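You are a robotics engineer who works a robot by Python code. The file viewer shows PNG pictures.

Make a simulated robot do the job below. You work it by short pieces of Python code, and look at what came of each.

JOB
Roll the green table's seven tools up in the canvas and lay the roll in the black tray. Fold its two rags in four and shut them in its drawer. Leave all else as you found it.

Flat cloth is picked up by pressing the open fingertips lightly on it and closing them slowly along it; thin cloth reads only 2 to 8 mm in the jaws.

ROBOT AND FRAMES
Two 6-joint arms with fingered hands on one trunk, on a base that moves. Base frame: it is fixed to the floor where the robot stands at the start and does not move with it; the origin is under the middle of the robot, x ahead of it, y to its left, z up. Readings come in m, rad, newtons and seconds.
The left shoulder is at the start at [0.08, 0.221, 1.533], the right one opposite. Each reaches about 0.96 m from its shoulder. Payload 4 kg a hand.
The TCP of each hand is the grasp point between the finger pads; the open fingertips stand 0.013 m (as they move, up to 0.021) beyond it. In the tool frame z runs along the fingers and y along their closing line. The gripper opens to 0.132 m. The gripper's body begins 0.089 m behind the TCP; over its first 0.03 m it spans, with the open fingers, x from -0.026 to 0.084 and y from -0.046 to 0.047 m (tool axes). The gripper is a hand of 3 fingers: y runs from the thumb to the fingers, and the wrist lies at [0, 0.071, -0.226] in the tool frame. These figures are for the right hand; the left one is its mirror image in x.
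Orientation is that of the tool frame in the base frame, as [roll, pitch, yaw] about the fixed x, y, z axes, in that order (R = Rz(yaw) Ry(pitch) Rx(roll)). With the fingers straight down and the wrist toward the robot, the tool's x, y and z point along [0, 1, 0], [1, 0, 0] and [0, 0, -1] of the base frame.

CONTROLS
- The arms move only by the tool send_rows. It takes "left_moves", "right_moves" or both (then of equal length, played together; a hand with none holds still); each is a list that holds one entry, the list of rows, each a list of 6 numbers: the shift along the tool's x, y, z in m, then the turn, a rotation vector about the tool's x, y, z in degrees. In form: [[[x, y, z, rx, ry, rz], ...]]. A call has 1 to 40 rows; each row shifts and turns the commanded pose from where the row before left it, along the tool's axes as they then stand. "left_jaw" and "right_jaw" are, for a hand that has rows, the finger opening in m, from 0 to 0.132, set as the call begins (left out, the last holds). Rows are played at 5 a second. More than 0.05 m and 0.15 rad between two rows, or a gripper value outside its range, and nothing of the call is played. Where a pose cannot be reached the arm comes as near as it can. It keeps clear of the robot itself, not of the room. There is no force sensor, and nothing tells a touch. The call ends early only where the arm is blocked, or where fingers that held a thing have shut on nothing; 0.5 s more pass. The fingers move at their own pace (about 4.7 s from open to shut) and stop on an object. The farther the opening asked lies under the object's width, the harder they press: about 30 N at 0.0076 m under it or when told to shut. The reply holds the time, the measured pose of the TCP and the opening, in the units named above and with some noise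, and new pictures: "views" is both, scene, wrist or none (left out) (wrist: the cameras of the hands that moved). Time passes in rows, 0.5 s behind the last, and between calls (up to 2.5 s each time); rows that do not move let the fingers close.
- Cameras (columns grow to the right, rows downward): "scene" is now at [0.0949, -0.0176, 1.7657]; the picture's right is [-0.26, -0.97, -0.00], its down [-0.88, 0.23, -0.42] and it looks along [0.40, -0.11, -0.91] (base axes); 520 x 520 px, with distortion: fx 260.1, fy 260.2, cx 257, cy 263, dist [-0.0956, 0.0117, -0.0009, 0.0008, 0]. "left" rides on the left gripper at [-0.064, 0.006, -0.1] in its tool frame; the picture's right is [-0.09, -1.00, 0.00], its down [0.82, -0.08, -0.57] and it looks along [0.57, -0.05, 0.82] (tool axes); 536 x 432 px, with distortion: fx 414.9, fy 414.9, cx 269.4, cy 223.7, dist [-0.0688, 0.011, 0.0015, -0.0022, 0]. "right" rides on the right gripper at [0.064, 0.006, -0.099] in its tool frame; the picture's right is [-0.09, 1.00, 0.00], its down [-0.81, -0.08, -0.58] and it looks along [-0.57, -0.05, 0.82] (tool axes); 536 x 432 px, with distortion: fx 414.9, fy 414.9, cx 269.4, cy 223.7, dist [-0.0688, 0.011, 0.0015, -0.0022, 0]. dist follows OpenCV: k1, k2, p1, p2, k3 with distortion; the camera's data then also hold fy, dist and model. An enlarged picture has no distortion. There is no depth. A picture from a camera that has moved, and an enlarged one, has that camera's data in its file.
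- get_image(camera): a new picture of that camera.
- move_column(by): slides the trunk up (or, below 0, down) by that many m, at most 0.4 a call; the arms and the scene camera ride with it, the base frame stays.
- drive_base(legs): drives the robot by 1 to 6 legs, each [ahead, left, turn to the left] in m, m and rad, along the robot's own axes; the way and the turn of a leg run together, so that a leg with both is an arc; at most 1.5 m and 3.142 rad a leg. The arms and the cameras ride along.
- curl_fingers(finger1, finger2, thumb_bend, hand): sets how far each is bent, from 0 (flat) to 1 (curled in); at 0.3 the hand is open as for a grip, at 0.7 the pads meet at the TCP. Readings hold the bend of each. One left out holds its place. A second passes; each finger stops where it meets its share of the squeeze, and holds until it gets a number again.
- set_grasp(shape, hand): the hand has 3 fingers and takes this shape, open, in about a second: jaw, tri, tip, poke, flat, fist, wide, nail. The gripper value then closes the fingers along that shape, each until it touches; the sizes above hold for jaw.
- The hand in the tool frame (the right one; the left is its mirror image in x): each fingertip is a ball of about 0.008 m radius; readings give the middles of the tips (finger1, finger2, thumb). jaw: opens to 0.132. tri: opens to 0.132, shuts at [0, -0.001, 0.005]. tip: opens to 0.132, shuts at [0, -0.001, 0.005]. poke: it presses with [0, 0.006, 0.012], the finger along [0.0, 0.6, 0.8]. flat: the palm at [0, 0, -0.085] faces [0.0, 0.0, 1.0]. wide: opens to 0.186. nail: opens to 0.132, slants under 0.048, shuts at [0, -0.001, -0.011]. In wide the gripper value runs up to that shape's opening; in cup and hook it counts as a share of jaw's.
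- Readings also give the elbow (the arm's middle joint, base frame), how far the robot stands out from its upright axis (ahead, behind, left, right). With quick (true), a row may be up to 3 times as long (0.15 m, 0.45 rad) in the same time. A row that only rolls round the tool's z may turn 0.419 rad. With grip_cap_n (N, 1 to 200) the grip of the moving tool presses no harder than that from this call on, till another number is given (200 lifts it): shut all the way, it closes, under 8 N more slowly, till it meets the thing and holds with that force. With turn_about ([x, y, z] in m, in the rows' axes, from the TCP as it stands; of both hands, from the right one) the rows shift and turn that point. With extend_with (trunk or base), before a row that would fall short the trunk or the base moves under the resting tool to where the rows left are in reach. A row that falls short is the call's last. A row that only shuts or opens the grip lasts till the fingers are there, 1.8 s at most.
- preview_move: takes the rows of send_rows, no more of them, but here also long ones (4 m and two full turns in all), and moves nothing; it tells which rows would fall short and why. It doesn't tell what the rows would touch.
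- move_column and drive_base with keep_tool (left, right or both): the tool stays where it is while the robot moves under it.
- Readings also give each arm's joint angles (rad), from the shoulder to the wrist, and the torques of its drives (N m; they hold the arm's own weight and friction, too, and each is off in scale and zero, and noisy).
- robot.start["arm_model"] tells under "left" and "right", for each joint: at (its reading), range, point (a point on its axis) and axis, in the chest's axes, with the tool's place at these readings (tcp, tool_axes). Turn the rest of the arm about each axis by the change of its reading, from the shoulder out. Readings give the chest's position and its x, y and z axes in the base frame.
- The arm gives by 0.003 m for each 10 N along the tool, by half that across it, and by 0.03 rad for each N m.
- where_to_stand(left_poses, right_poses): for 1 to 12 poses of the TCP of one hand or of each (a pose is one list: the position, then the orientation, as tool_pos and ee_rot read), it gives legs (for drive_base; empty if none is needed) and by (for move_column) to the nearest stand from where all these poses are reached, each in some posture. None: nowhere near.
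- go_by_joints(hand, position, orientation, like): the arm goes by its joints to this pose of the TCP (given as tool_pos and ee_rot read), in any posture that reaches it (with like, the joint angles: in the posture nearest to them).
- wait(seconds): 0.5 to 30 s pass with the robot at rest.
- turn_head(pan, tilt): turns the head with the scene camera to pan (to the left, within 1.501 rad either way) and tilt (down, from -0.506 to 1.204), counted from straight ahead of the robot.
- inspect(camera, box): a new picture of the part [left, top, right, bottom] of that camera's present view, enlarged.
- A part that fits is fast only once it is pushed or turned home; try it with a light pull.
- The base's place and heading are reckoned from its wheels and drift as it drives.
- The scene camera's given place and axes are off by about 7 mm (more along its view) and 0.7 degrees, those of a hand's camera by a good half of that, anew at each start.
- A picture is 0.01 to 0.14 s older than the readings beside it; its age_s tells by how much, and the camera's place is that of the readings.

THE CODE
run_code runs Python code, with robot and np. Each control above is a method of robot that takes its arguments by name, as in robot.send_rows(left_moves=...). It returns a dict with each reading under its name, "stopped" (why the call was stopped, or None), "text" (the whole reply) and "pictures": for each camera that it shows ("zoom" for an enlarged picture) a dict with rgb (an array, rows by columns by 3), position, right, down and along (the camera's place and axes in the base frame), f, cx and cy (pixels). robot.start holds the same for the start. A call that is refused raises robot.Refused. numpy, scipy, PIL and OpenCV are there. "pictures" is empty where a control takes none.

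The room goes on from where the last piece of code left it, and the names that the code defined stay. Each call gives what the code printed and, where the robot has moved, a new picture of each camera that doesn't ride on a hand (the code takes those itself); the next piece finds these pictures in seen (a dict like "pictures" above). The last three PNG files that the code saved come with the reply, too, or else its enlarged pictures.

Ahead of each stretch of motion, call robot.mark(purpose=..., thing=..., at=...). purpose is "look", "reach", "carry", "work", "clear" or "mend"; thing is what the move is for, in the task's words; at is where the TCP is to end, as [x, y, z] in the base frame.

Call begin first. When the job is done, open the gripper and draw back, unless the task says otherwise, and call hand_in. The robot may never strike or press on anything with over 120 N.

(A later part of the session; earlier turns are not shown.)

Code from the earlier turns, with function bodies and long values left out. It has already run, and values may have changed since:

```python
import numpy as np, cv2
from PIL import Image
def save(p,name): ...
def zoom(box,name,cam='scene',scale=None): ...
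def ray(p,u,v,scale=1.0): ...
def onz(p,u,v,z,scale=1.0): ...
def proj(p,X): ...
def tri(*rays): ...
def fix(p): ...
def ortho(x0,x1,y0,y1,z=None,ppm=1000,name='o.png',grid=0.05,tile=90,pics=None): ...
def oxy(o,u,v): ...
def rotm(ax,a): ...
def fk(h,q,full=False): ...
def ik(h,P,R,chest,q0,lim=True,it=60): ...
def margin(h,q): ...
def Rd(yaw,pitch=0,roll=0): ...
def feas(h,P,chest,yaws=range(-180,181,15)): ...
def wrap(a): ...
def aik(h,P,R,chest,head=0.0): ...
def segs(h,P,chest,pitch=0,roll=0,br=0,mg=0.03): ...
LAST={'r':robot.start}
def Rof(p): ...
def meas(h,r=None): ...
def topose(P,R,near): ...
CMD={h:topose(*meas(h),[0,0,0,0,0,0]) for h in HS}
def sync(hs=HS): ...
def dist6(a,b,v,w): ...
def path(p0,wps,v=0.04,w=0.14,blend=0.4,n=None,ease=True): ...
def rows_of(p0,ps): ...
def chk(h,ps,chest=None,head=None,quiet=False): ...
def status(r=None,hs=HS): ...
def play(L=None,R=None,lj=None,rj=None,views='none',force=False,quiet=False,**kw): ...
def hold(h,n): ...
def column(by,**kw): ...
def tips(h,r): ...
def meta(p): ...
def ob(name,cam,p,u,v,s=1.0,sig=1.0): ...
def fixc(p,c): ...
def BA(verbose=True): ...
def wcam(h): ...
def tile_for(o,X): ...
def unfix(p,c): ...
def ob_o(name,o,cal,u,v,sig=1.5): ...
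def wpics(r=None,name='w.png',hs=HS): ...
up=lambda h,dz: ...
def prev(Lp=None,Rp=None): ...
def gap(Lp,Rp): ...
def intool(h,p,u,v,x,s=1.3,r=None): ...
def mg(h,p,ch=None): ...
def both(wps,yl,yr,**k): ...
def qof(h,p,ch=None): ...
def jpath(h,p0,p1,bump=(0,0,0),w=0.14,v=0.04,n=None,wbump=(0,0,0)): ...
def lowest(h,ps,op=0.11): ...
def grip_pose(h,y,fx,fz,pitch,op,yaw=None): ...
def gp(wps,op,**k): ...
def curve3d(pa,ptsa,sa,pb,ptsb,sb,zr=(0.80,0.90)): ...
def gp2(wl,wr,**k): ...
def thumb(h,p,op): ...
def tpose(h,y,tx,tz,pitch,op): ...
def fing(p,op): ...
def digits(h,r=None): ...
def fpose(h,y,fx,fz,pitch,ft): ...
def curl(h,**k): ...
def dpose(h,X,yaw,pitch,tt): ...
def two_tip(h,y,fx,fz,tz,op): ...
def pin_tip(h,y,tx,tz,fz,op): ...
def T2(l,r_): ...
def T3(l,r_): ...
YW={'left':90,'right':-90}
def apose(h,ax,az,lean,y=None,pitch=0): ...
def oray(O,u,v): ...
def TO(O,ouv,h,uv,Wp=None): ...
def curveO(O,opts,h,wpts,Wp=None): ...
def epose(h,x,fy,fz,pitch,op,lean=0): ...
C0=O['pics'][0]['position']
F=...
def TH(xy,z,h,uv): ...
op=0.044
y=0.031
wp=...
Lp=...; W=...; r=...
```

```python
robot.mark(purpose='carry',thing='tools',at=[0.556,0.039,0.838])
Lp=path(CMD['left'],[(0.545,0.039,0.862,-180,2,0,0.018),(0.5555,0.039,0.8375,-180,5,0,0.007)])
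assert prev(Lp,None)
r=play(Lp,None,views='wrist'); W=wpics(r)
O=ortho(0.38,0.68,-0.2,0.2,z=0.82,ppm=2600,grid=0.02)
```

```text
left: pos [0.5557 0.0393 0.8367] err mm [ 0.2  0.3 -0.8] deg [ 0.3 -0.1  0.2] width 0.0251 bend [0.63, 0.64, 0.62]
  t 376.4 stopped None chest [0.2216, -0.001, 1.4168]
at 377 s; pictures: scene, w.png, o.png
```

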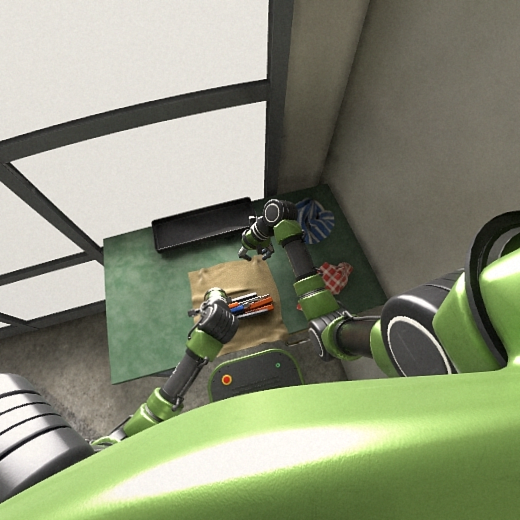

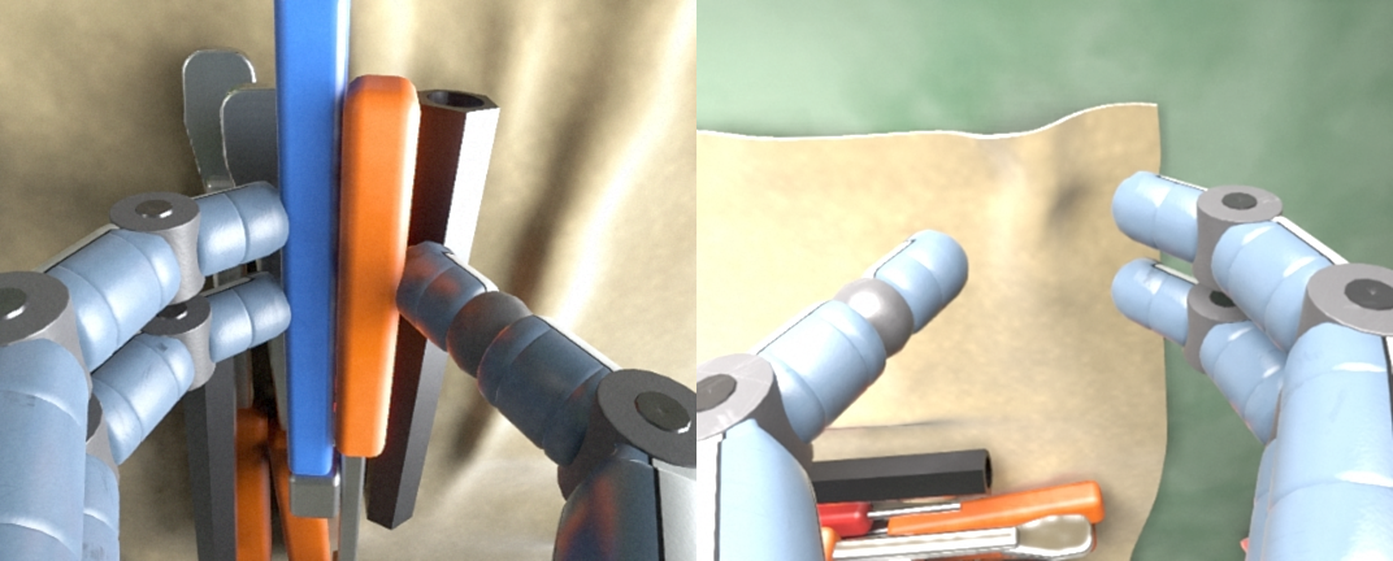

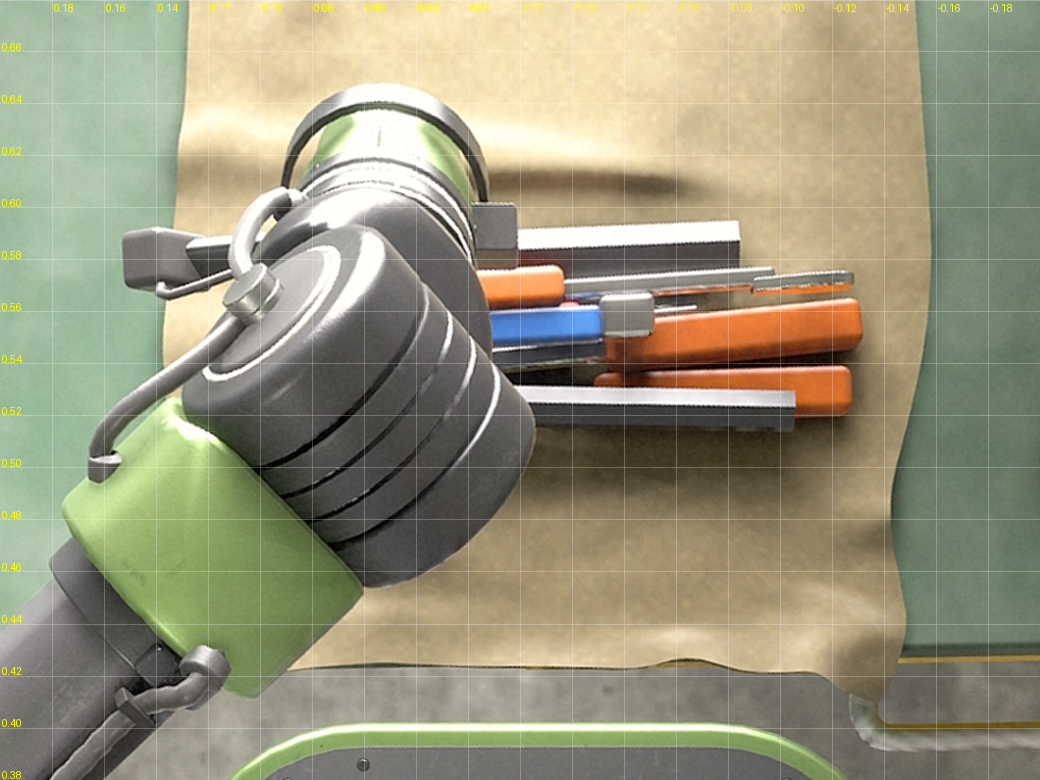

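```python
Lp=path(CMD['left'],[(0.552,0.040,0.8355,-182,5,0,0.003)],n=2,ease=False)
assert prev(Lp,None); r=play(Lp,None,quiet=True)
robot.mark(purpose='clear',thing='tools',at=[0.54,0.02,0.87])
r=play([CMD['left'].copy()]*2,None,lj=0.034,quiet=True)
if r['stopped']: sync(['left'])
Lp=path(CMD['left'],[(0.550,0.040,0.858,-181,5,0,0.01),(0.525,0.03,0.872,-180,5,0,0.02)])
assert prev(Lp,None); r=play(Lp,None,views='wrist'); W=wpics(r)
O=ortho(0.38,0.68,-0.2,0.2,z=0.82,ppm=2600,grid=0.02)
```

```text
left: pos [0.5254 0.0304 0.8713] err mm [ 0.4  0.4 -0.7] deg [ 0.3  0.1 -0.2] width 0.0353 bend [0.6, 0.6, 0.59]
  t 383.0 stopped None chest [0.2215, -0.001, 1.4168]
at 383 s; pictures: scene, w.png, o.png
```

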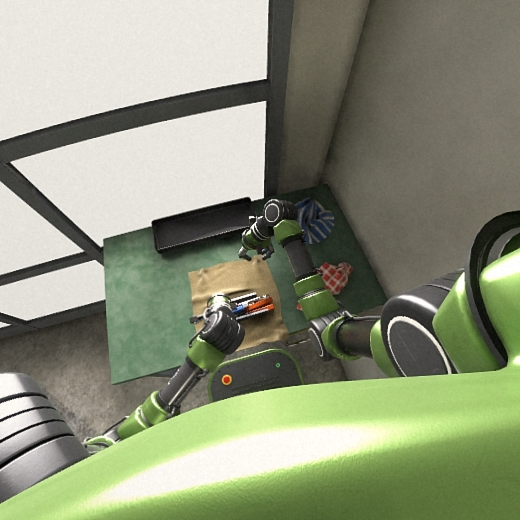

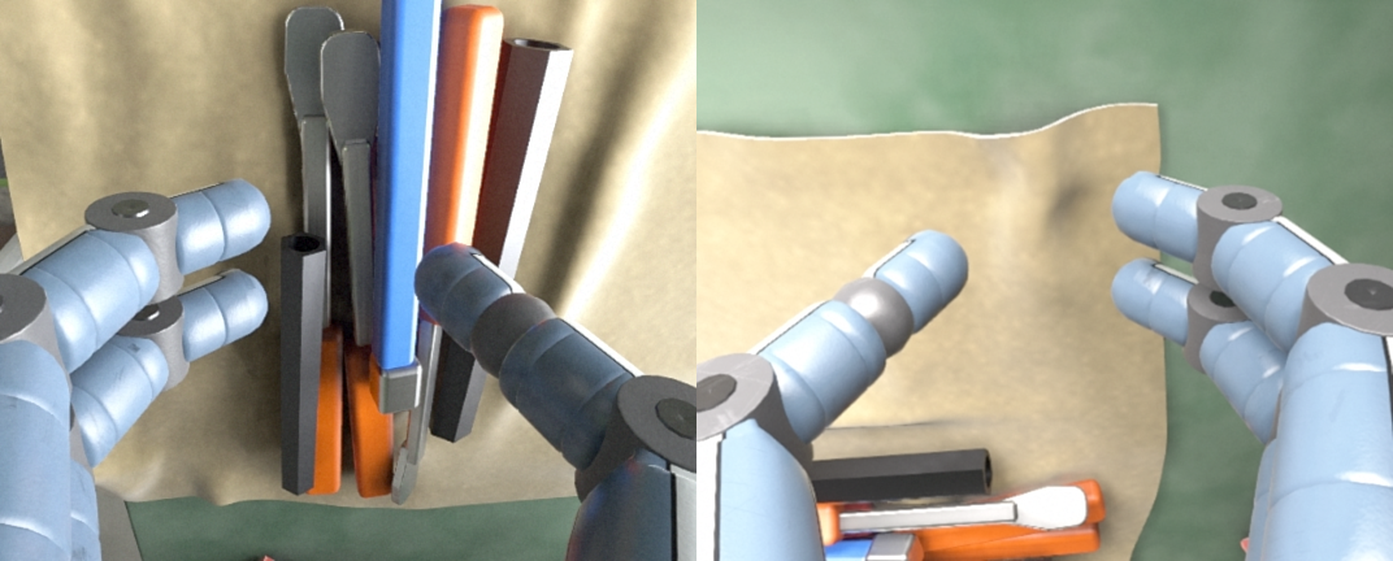

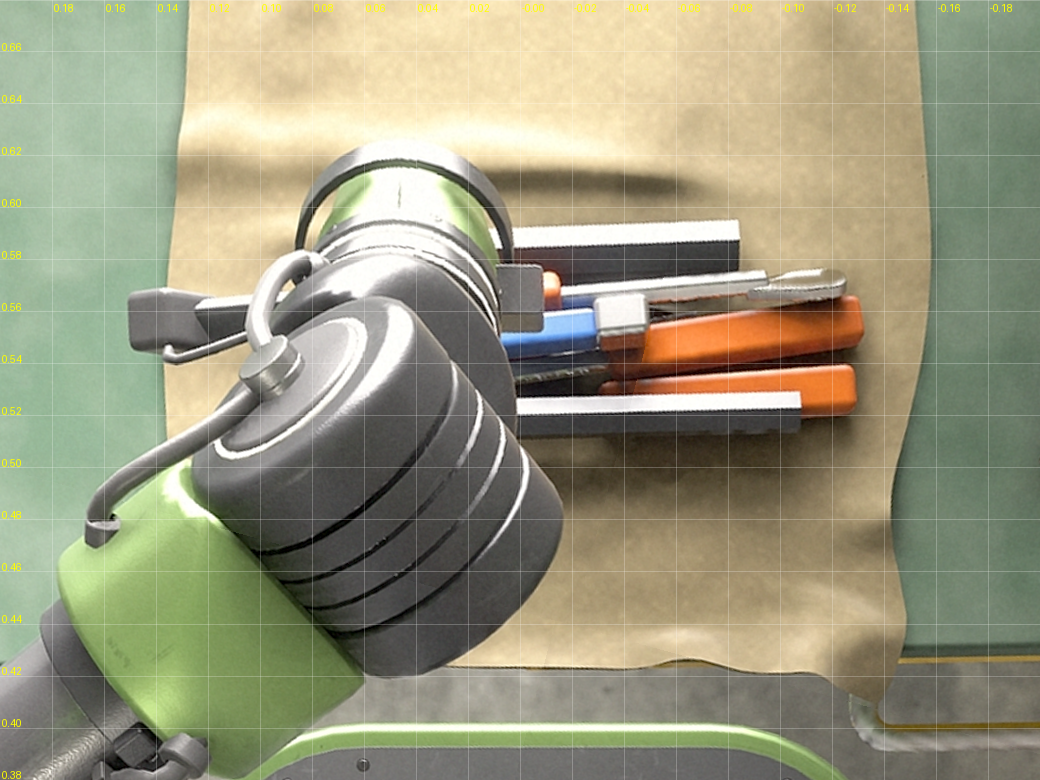

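```python
ch=np.array(LAST['r']['chest position'])
for dz in (0,-0.06,0.05):
    c=ch+[-0.13,0,dz]; print('dz',dz)
    print(' now',mg('left',CMD['left'],c),mg('right',CMD['right'],c))
    for nm,pl,pr in [('hem',(0.425,0.12,0.815,-180,0,0),(0.425,-0.128,0.815,180,0,0)),('hem up',(0.52,0.12,0.91,-180,-15,0),(0.52,-0.128,0.91,180,-15,0)),
        ('hem over',(0.585,0.12,0.855,-180,-40,0),(0.585,-0.128,0.855,180,-40,0)),('far',(0.715,0.078,0.814,90,0,0),(0.715,-0.1,0.814,-90,0,0)),
        ('far up',(0.60,0.078,0.97,90,0,0),(0.60,-0.1,0.97,-90,0,0)),('rear',(0.45,0.078,0.835,90,0,-40),(0.45,-0.1,0.835,-90,0,40)),
        ('end',(0.55,0.13,0.84,90,28,0),(0.55,-0.15,0.84,-90,28,0)),('tray',(0.93,0.165,0.90,90,15,-25),(0.93,-0.10,0.90,-90,15,25)),('tray2',(0.89,0.165,0.84,90,15,-25),(0.89,-0.10,0.84,-90,15,25))]:
        print('  ',nm,mg('left',np.array(pl),c),mg('right',np.array(pr),c))
```

```text
dz 0
 now 0.51 0.45
   hem 0.46 0.42
   hem up 0.12 0.1
   hem over 0.06 0.04
   far 0.59 0.56
   far up 0.15 0.12
   rear 0.51 0.5
   end 0.25 0.2
   tray None None
   tray2 None None
dz -0.06
 now 0.43 0.31
   hem 0.32 0.31
   hem up 0.1 0.08
   hem over 0.06 0.04
   far 0.44 0.41
   far up 0.03 -0.0
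   rear 0.33 0.31
   end 0.19 0.14
   tray None None
   tray2 0.45 0.5
dz 0.05
 now 0.59 0.57
   hem 0.52 0.49
   hem up 0.14 0.12
   hem over 0.06 0.04
   far 0.69 0.7
   far up 0.25 0.22
   rear 0.59 0.57
   end 0.31 0.26
   tray None None
   tray2 None None
at 383 s; pictures: none, as the robot has not moved
```

```python
robot.mark(purpose='reach',thing='canvas',at=[0.425,0.12,0.816])
r=robot.drive_base(legs=[[-0.13,0,0]],keep_tool='both'); LAST['r']=r; print(r['text'][:600])
r=robot.wait(seconds=0.5); LAST['r']=r; sync(); status(); print(r['robot x, y, heading'])
YW['right']=180
Rp=jpath('right',CMD['right'],(0.42,-0.128,0.862,180,0,0),bump=(0,-0.06,0.07))
Lp=path(CMD['left'],[(0.42,0.12,0.862,-180,0,0)],n=len(Rp))
print(len(Rp)); chk('right',Rp); chk('left',Lp); gap(Lp,Rp); lo=lowest('right',Rp,0.04); print(lo)
print(prev(Lp,Rp))
```

```text
time: 386.1
left_tool_pos: [0.5255, 0.0289, 0.8717]
left_ee_rot: [-3.056, 0.005, -1.577]
left_gripper_width: 0.0353
left_shape: jaw
left_bend: [0.6, 0.6, 0.59]
left_fingertips: [[-0.0127, 0.024, 0.005], [0.0127, 0.0249, 0.0045], [0.0006, -0.0257, 0.0044]]
left_joint angles: [-0.625, -0.143, 0.0, 1.972, -0.464, -1.189, -2.491]
left_joint torques: [1.17, 6.82, 0.06, 6.98, -0.31, 0.52, 0.08]
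left_elbow: [0.159, 0.229, 1.04]
right_tool_pos: [0.7108, -0.1216, 0.8467]
right_ee_rot: [3.142, 0.002, -0.005]
right_gripper_width: 0.035
right_shape: jaw
right_bend: [0.6, 0.6, 0.6]
right_fingertips: [[0.01
  left: pos [0.5265 0.0288 0.8715] err mm [0. 0. 0.] deg [ 0.  0. -0.] width 0.0353 bend [0.6, 0.6, 0.59]
  right: pos [ 0.7119 -0.1216  0.8465] err mm [0. 0. 0.] deg [-0. -0.  0.] width 0.035 bend [0.6, 0.6, 0.6]
  t 386.6 stopped None chest [0.0943, -0.0014, 1.4168]
[0.0911, -0.0038, 0.001]
37
  chk right: 37 rows, min margin 0.26 at row 7 [  0.649  -0.166   0.9   -50.07  -24.733  29.24 ], max joint step 0.17
  chk left: 37 rows, min margin 0.34 at row 36 [   0.42     0.12     0.862 -180.       0.       0.   ], max joint step 0.01
  hands gap min 0.118 at row 36
{'zmin': array([0.841, 0.85 , 0.857, 0.862, 0.866, 0.87 , 0.874, 0.876, 0.879, 0.881, 0.883, 0.882, 0.879, 0.876, 0.874, 0.873, 0.872, 0.872, 0.872, 0.873,
       0.875, 0.877, 0.88 , 0.884, 0.887, 0.888, 0.887, 0.886, 0.884, 0.882, 0.88 , 0.877, 0.873, 0.869, 0.864, 0.856, 0.849]), 'xmax': np.float64(0.7930895341918139), 'ymin': np.float64(-0.37137762714582245)}
True
at 387 s; pictures: scene
```

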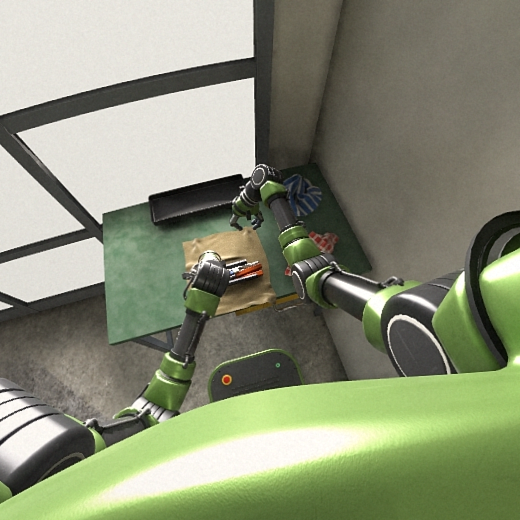

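```python
def elbow(h,p):
    q=qof(h,np.array(p)); M=robot.start['arm_model'][h]; q=np.array(q)
    if len(q)==6: q=np.insert(q,2,0)
    E=np.array(M['point'][3])
    for j in (1,0):
        a=np.array(M['axis'][j]);P=np.array(M['point'][j]); E=P+rotm(a/np.linalg.norm(a),q[j]-M['at'][j])@(E-P)
    return E+np.array(LAST['r']['chest position'])
print(elbow('right',CMD['right']),LAST['r']['right_elbow'])
E=np.array([elbow('right',p) for p in Rp]); print(np.round(E[::4],3))
```

```text
[ 0.369  -0.2112  1.0965] [0.367, -0.211, 1.095]
[[ 0.357 -0.213  1.089]
 [ 0.272 -0.219  1.054]
 [ 0.198 -0.222  1.041]
 [ 0.145 -0.218  1.041]
 [ 0.12  -0.209  1.044]
 [ 0.113 -0.203  1.045]
 [ 0.106 -0.202  1.047]
 [ 0.085 -0.207  1.051]
 [ 0.052 -0.233  1.06 ]
 [ 0.045 -0.288  1.069]]
at 387 s; pictures: none, as the robot has not moved
```

```python
Rp=jpath('right',CMD['right'],(0.425,-0.128,0.858,180,-8,0),bump=(0,-0.06,0.07))
Lp=path(CMD['left'],[(0.425,0.12,0.858,-180,-8,0)],n=len(Rp))
print(elbow('right',Rp[-1])); assert prev(Lp,Rp)
r=play(Lp,Rp,lj=0.04,rj=0.04,views='wrist'); W=wpics(r)
O=ortho(0.38,0.78,-0.22,0.22,z=0.803,ppm=2400,grid=0.02)
```

```text
[ 0.072  -0.2647  1.0563]
  left: pos [0.4245 0.119  0.8577] err mm [-0.5 -1.  -0.3] deg [ 0.1 -0.2 -0.1] width 0.0409 bend [0.58, 0.58, 0.58]
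  right: pos [ 0.4242 -0.1282  0.8581] err mm [-0.8 -0.2  0.1] deg [-0.1 -0.1 -0. ] width 0.04 bend [0.58, 0.58, 0.58]
  t 394.4 stopped None chest [0.0921, -0.0011, 1.4168]
at 394 s; pictures: scene, w.png, o.png
```

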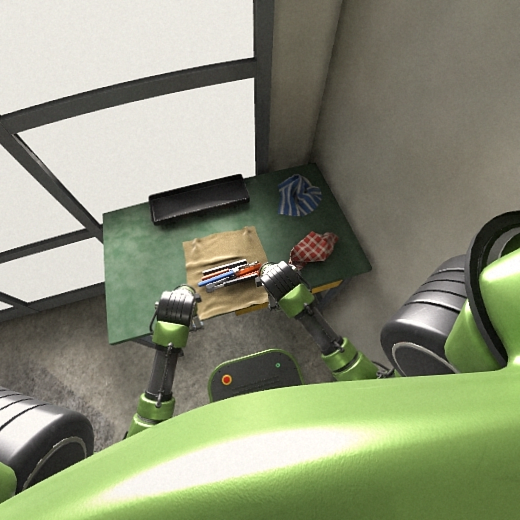

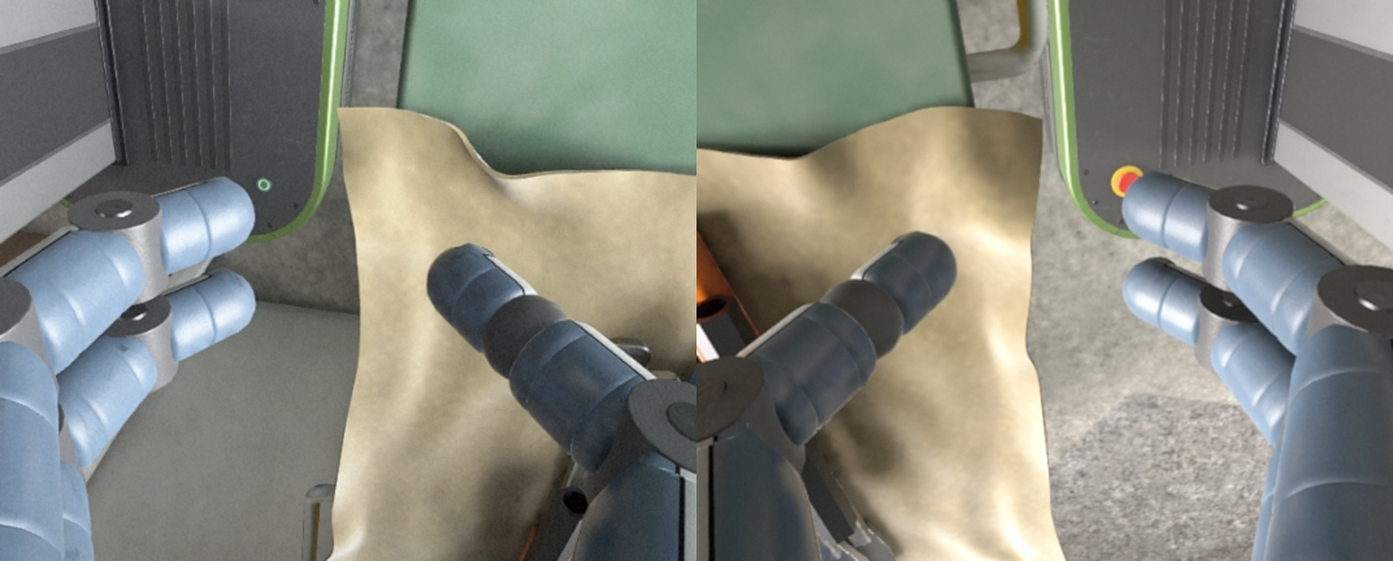

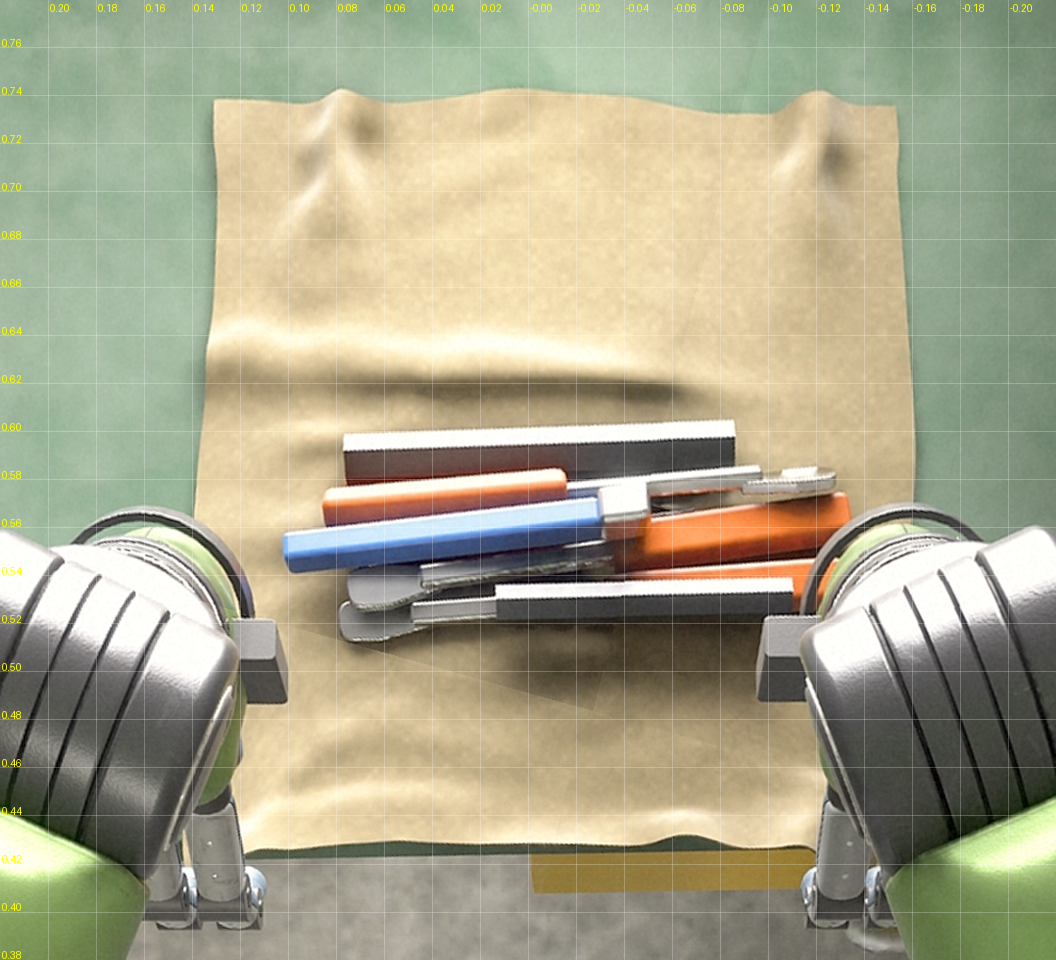

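```python
print('L corner',TH((0.412,0.143),0.812,'left',(338,108)))
print('R corner',TH((0.4105,-0.137),0.82,'right',(1041,119)))
for nm,h,pts in (('L edge','left',[(338,108),(352,190),(359,260),(358,350),(345,430),(400,108),(455,124),(495,172),(600,170)]),('L table','left',[(398,100),(408,5)]),
   ('R edge','right',[(1041,119),(1036,200),(1030,270),(1028,350),(1045,420),(975,107),(920,108),(800,158)]),('R table','right',[(974,104),(955,5)])):
    for z in ((0.801,) if 'table' in nm else (0.795,0.803,0.81)):
        print(nm,z,[np.round(onz(W[h],u-(697 if h=='right' else 0),v,z,1.3)[:2],3).tolist() for u,v in pts])
```

```text
L corner (array([0.4135, 0.1435, 0.8069]), array([0.001, 0.001]))
R corner (array([ 0.4139, -0.1411,  0.791 ]), array([0.0002, 0.0002]))
L edge 0.795 [[0.413, 0.14], [0.419, 0.114], [0.424, 0.087], [0.428, 0.046], [0.427, -0.002], [0.431, 0.142], [0.448, 0.14], [0.463, 0.127], [0.494, 0.132]]
L edge 0.803 [[0.414, 0.142], [0.42, 0.117], [0.425, 0.092], [0.429, 0.053], [0.428, 0.007], [0.431, 0.144], [0.448, 0.142], [0.462, 0.13], [0.491, 0.135]]
L edge 0.81 [[0.415, 0.144], [0.421, 0.12], [0.425, 0.097], [0.429, 0.059], [0.428, 0.015], [0.432, 0.146], [0.447, 0.144], [0.461, 0.132], [0.489, 0.137]]
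L table 0.801 [[0.431, 0.146], [0.43, 0.171]]
R edge 0.795 [[0.415, -0.142], [0.419, -0.115], [0.424, -0.087], [0.429, -0.049], [0.426, -0.006], [0.434, -0.149], [0.451, -0.15], [0.49, -0.141]]
R edge 0.803 [[0.415, -0.145], [0.419, -0.119], [0.424, -0.093], [0.429, -0.056], [0.426, -0.015], [0.434, -0.151], [0.45, -0.153], [0.487, -0.143]]
R edge 0.81 [[0.416, -0.147], [0.42, -0.122], [0.425, -0.097], [0.429, -0.062], [0.426, -0.023], [0.434, -0.153], [0.449, -0.154], [0.485, -0.145]]
R table 0.801 [[0.434, -0.151], [0.435, -0.178]]
at 394 s; pictures: none, as the robot has not moved
```

```python
def fp(h,y,fx,fz,pitch,op): return grip_pose(h,y,fx,fz,pitch,op)
for pitch in (15,20,25,30):
    p=fp('right',-0.126,0.405,0.783,pitch,0.05); R_=Rof(p); th=p[:3]+R_@np.array([0,-0.034,0.004])
    print(pitch,np.round(p,3),'thumb',np.round(th,3),'elbow',np.round(elbow('right',p),3),mg('right',p),mg('left',fp('left',0.125,0.405,0.783,pitch,0.05)))
r2=robot.get_image(camera='scene')['pictures']['scene']
Image.fromarray(r2['rgb']).resize((1040,1040),Image.LANCZOS).save('s.png')
```

```text
15 [  0.436  -0.126   0.796 180.     15.      0.   ] thumb [ 0.469 -0.126  0.801] elbow [ 0.032 -0.314  1.079] 0.57 0.57
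20 [  0.434  -0.126   0.799 180.     20.      0.   ] thumb [ 0.468 -0.126  0.807] elbow [ 0.03  -0.33   1.084] 0.56 0.57
25 [  0.433  -0.126   0.801 180.     25.      0.   ] thumb [ 0.465 -0.126  0.812] elbow [ 0.033 -0.346  1.089] 0.54 0.54
30 [  0.431  -0.126   0.804 180.     30.      0.   ] thumb [ 0.463 -0.126  0.817] elbow [ 0.04  -0.361  1.092] 0.52 0.52
at 394 s; pictures: s.png
```

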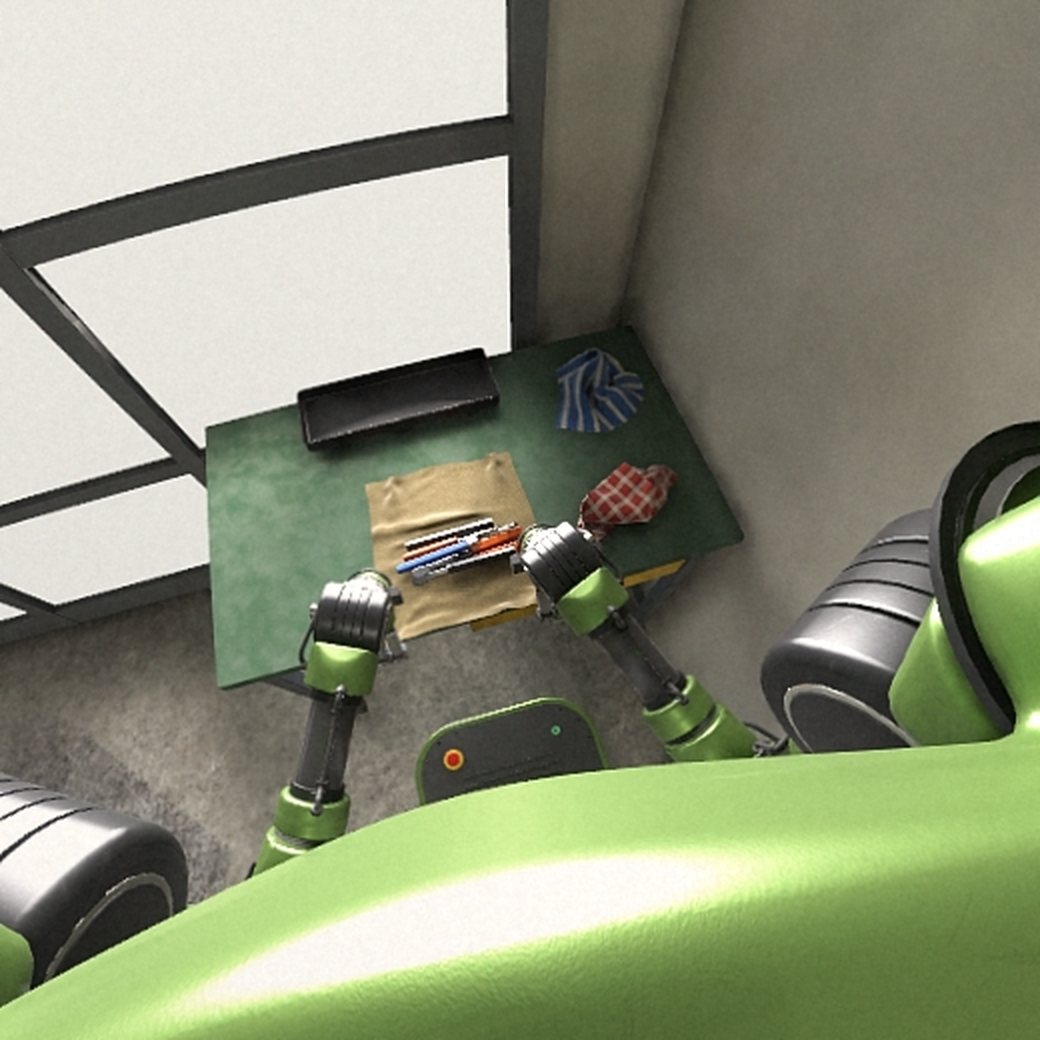

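```python
def fq(h,y,fx,fz,pitch,op,roll=0):
    yaw=-180 if h=='left' else 180; R=Rd(yaw,pitch,roll)
    return np.r_[np.array([fx,y,fz])-R@np.array([0,op/2+0.008,0.005]),yaw,pitch,roll]
op=0.06; PP={}
for h,y,xe,ro in (('left',0.126,0.431,0),('right',-0.126,0.434,-12)):
    PP[h]=[np.r_[fq(h,y,0.396,0.815,22,op,ro),0.015],np.r_[fq(h,y,0.400,0.781,25,op,ro),0.01],np.r_[fq(h,y,xe-0.011,0.781,25,op,ro),0.008],np.r_[fq(h,y,xe-0.0105,0.8125,21,op,ro*0.7),0.007]]
Rp=path(CMD['right'],PP['right'],blend=0.25); Lp=path(CMD['left'],PP['left'],blend=0.25,n=len(Rp))
E=np.array([elbow('right',p) for p in Rp]); print(len(Lp),len(Rp),E[:,1].min(),E[:,0].min())
th=np.array([p[:3]+Rof(p)@np.array([0,-0.039,0.004]) for p in Rp]); print(th[:,2].min(),th[:,0].max())
assert prev(Lp,Rp) and E[:,1].min()>-0.31
r=play(Lp,Rp,lj=op,rj=op,views='wrist'); W=wpics(r)
```

```text
15 15 -0.3037235950001661 -0.02367878120381668
0.8144281089414501 0.49503116934277863
  left: pos [0.4534 0.1251 0.8308] err mm [-0.8 -0.9  0. ] deg [ 0.  -0.1  0.1] width 0.0601 bend [0.52, 0.52, 0.51]
  right: pos [ 0.4556 -0.1267  0.8311] err mm [-1.6  0.   0.4] deg [ 0.  -0.2 -0.1] width 0.0592 bend [0.52, 0.52, 0.52]
  t 397.9 stopped None chest [0.0914, -0.0011, 1.4167]
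at 398 s; pictures: scene, w.png
```

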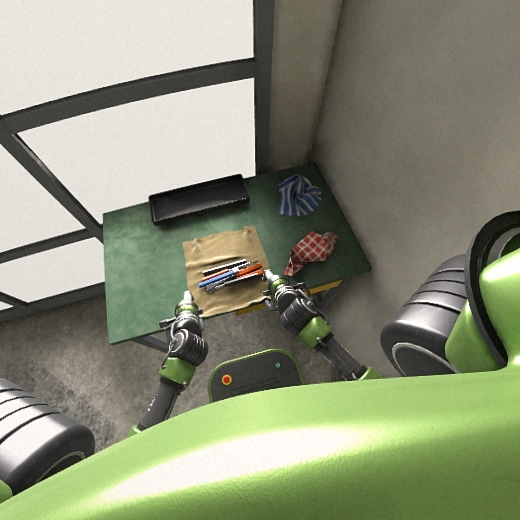

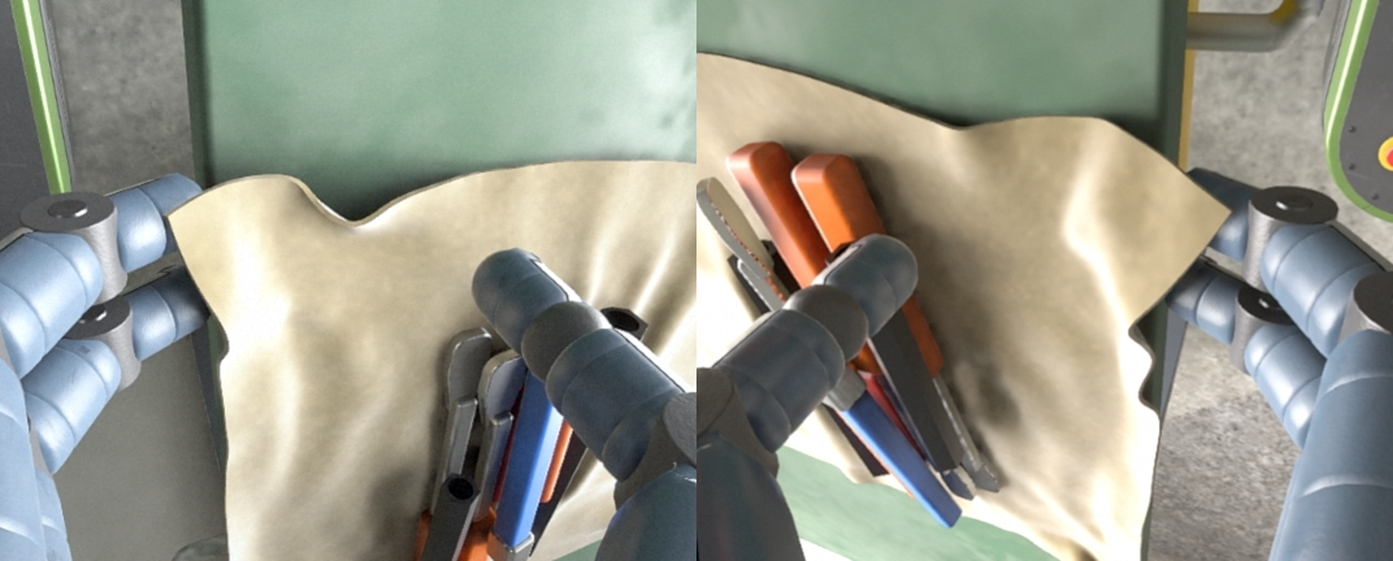

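```python
Lp=path(CMD['left'],[(0.4415,0.125,0.8195,-180,10,0)],n=11,ease=False); Rp=path(CMD['right'],[(0.4445,-0.126,0.820,180,10,-4)],n=11,ease=False)
Lp=[CMD['left'].copy()]+Lp+[Lp[-1]]*2; Rp=[CMD['right'].copy()]+Rp+[Rp[-1]]*2
assert prev(Lp,Rp)
r=play(Lp,Rp,lj=0,rj=0,grip_cap_n=14,views='wrist'); W=wpics(r)
```

```text
left: pos [0.4406 0.1246 0.8195] err mm [-0.9 -0.4  0. ] deg [ 0.1 -0.  -0. ] width 0.0 bend [0.71, 0.71, 0.7]
  right: pos [ 0.4436 -0.1253  0.8203] err mm [-0.9  0.7  0.3] deg [ 0.2 -0.1 -0.1] width 0.0 bend [0.7, 0.71, 0.7]
  t 404.2 stopped None chest [0.0916, -0.0012, 1.4168]
at 404 s; pictures: scene, w.png
```

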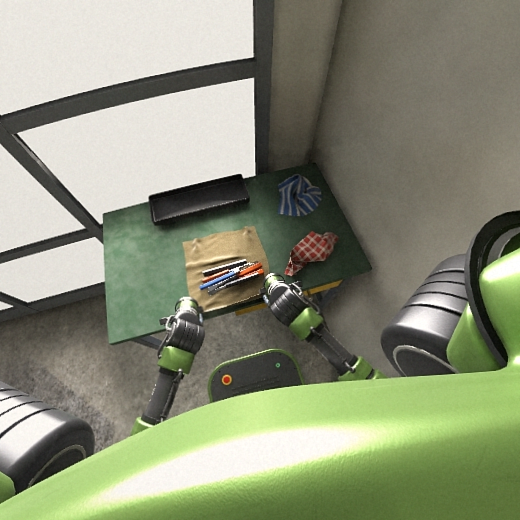

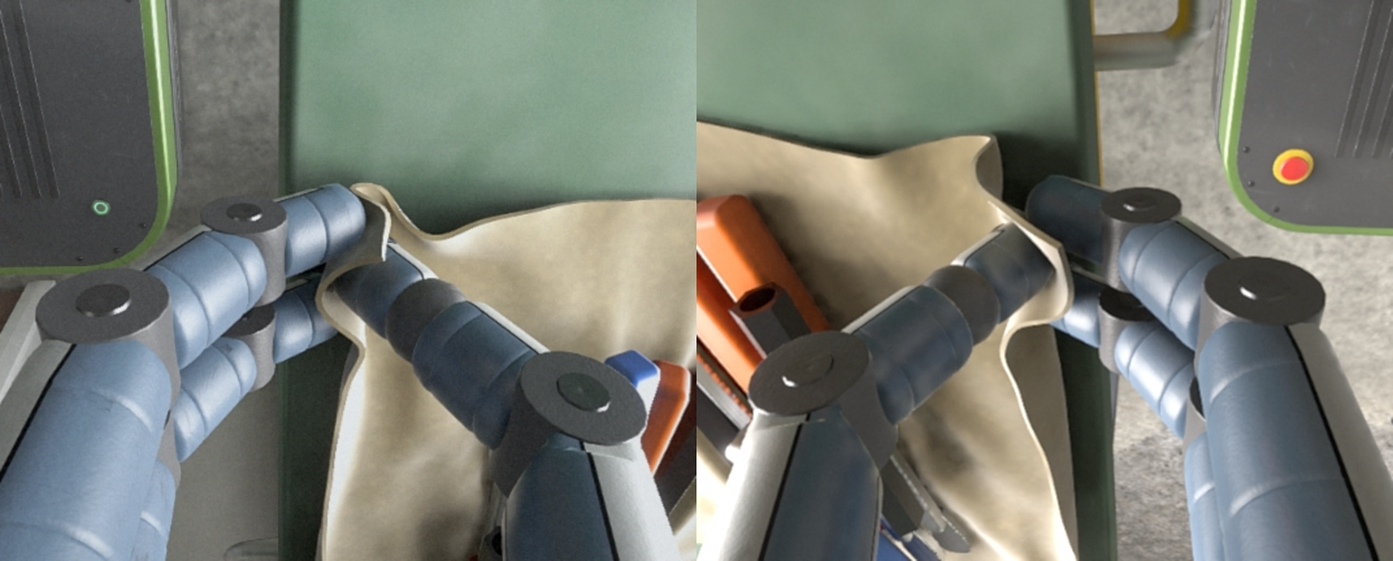

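```python
def xp(h,y,ex,ez,pitch,roll=0):
    yaw=-180 if h=='left' else 180; R=Rd(yaw,pitch,roll); return np.r_[np.array([ex,y,ez])-0.008*R[:,2],yaw,pitch,roll]
robot.mark(purpose='work',thing='canvas',at=[0.58,0.127,0.853])
wl=[xp('left',0.126,0.513+0.077*np.cos(a),0.803+0.077*np.sin(a),p) for a,p in zip(np.radians([150,125,100,75,55]),(6,0,-7,-15,-22))]+[xp('left',0.127,0.573,0.849,-28)]
wr=[xp('right',-0.128,0.520+0.083*np.cos(a),0.803+0.083*np.sin(a),p) for a,p in zip(np.radians([150,125,100,77,60]),(6,0,-7,-15,-22))]+[xp('right',-0.130,0.574,0.853,-28)]
Rp=path(CMD['right'],wr,v=0.012); Lp=path(CMD['left'],wl,v=0.012,n=len(Rp)); print(len(Lp),len(Rp)); chk('left',Lp);chk('right',Rp)
assert prev(Lp,Rp)
r=play(Lp,Rp,views='wrist'); W=wpics(r); O=ortho(0.42,0.78,-0.22,0.22,z=0.83,ppm=2400,grid=0.02)
```

```text
17 17
  chk left: 17 rows, min margin 0.06 at row 16 [   0.577    0.127    0.856 -180.     -28.       0.   ], max joint step 0.09
  chk right: 17 rows, min margin 0.05 at row 16 [  0.578  -0.13    0.86  180.    -28.      0.   ], max joint step 0.09
  left: pos [0.5762 0.126  0.8564] err mm [-0.6 -1.   0.3] deg [-0.2  0.3  0.1] width 0.0 bend [0.71, 0.71, 0.7]
  right: pos [ 0.577  -0.1288  0.8597] err mm [-0.8  1.2 -0.4] deg [ 0.1  0.2 -0.1] width 0.0 bend [0.71, 0.71, 0.7]
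  t 408.0 stopped None chest [0.0948, -0.0011, 1.4168]
at 409 s; pictures: scene, w.png, o.png
```

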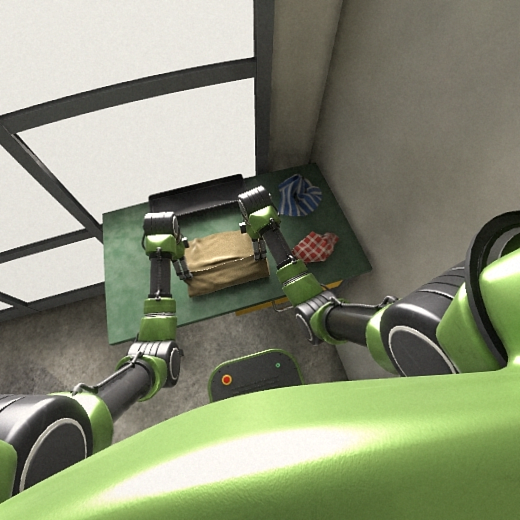

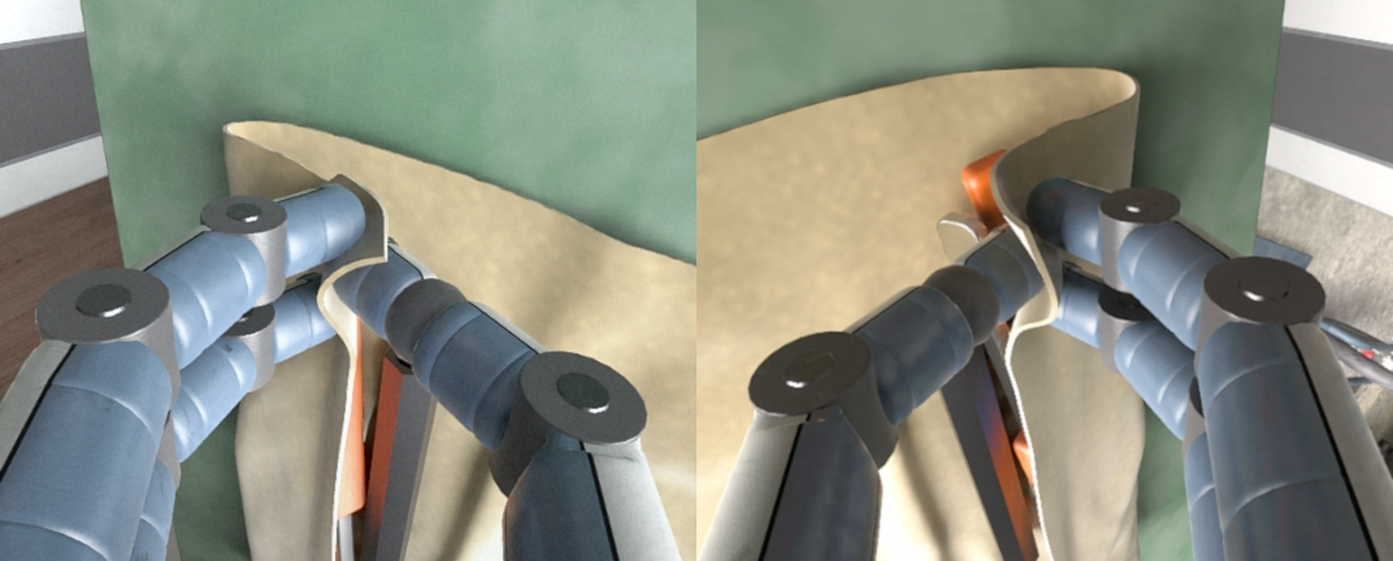

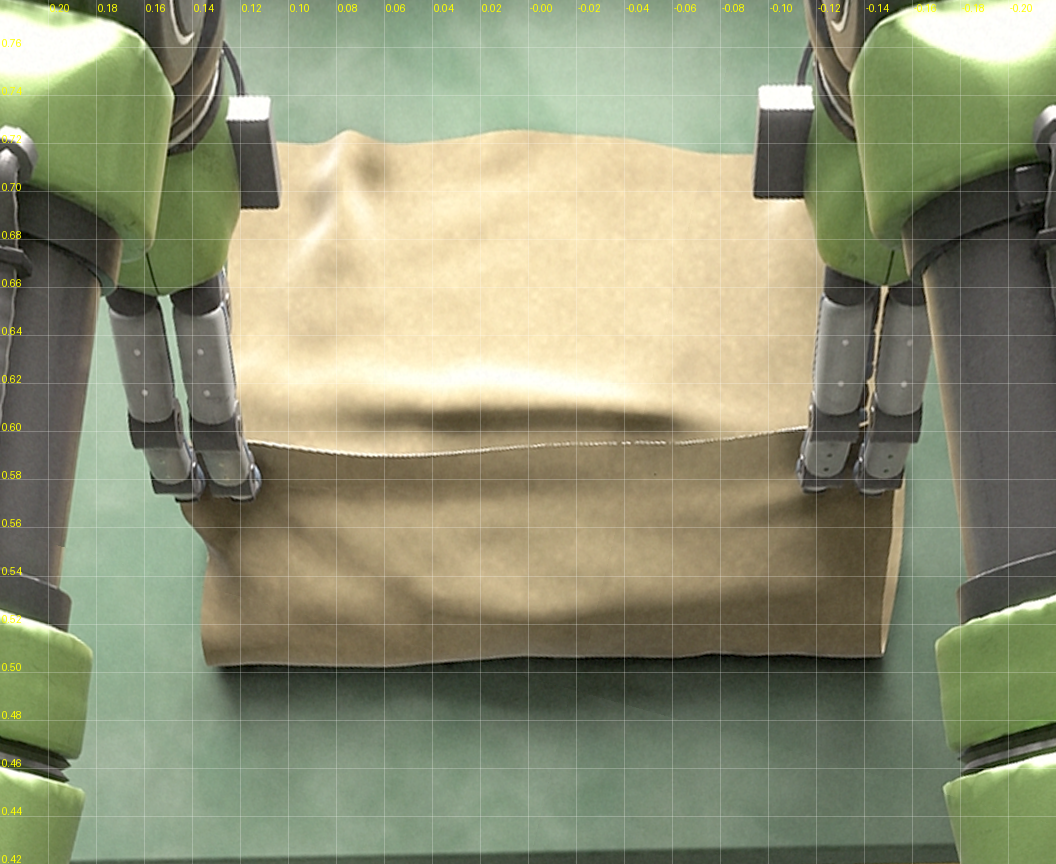

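```python
Lp=path(CMD['left'],[xp('left',0.127,0.582,0.841,-30),xp('left',0.127,0.585,0.832,-30)],v=0.007)
Rp=path(CMD['right'],[xp('right',-0.131,0.584,0.847,-30),xp('right',-0.131,0.590,0.839,-30)],v=0.007,n=len(Lp))
assert prev(Lp,Rp); r=play(Lp,Rp,views='wrist'); W=wpics(r,'w0.png')
robot.mark(purpose='clear',thing='canvas',at=[0.63,0.127,0.86])
r=play(hold('left',2),hold('right',2),lj=0.02,rj=0.02,quiet=True)
if r['stopped']: sync()
Lp=path(CMD['left'],[np.r_[CMD['left']+[0.016,0,0.004,0,1,0],0.007],np.r_[CMD['left']+[0.05,0,0.024,0,6,0],0.015]])
Rp=path(CMD['right'],[np.r_[CMD['right']+[0.016,0,0.003,0,1,0],0.007],np.r_[CMD['right']+[0.05,0,0.02,0,6,0],0.015]],n=len(Lp))
assert prev(Lp,Rp); r=play(Lp,Rp,lj=0.038,rj=0.038,views='wrist'); W=wpics(r); O=ortho(0.42,0.78,-0.22,0.22,z=0.83,ppm=2400,grid=0.02)
```

```text
left: pos [0.5892 0.1256 0.839 ] err mm [ 0.2 -1.4  0.1] deg [-0.2  0.2  0.2] width 0.0 bend [0.71, 0.71, 0.7]
  right: pos [ 0.5929 -0.1298  0.8462] err mm [-1.1  1.2  0.3] deg [ 0.1  0.4 -0.1] width 0.0 bend [0.7, 0.71, 0.7]
  t 412.8 stopped None chest [0.0946, -0.001, 1.4168]
  left: pos [0.6384 0.1266 0.8631] err mm [-0.6 -0.4  0.2] deg [ 0.  -0.   0.1] width 0.0375 bend [0.58, 0.58, 0.59]
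  right: pos [ 0.643  -0.131   0.8658] err mm [-1.   0.  -0.1] deg [-0.2 -0.1 -0. ] width 0.0394 bend [0.58, 0.59, 0.58]
  t 415.9 stopped None chest [0.095, -0.0011, 1.4167]
at 416 s; pictures: scene, w0.png, w.png, o.png
```

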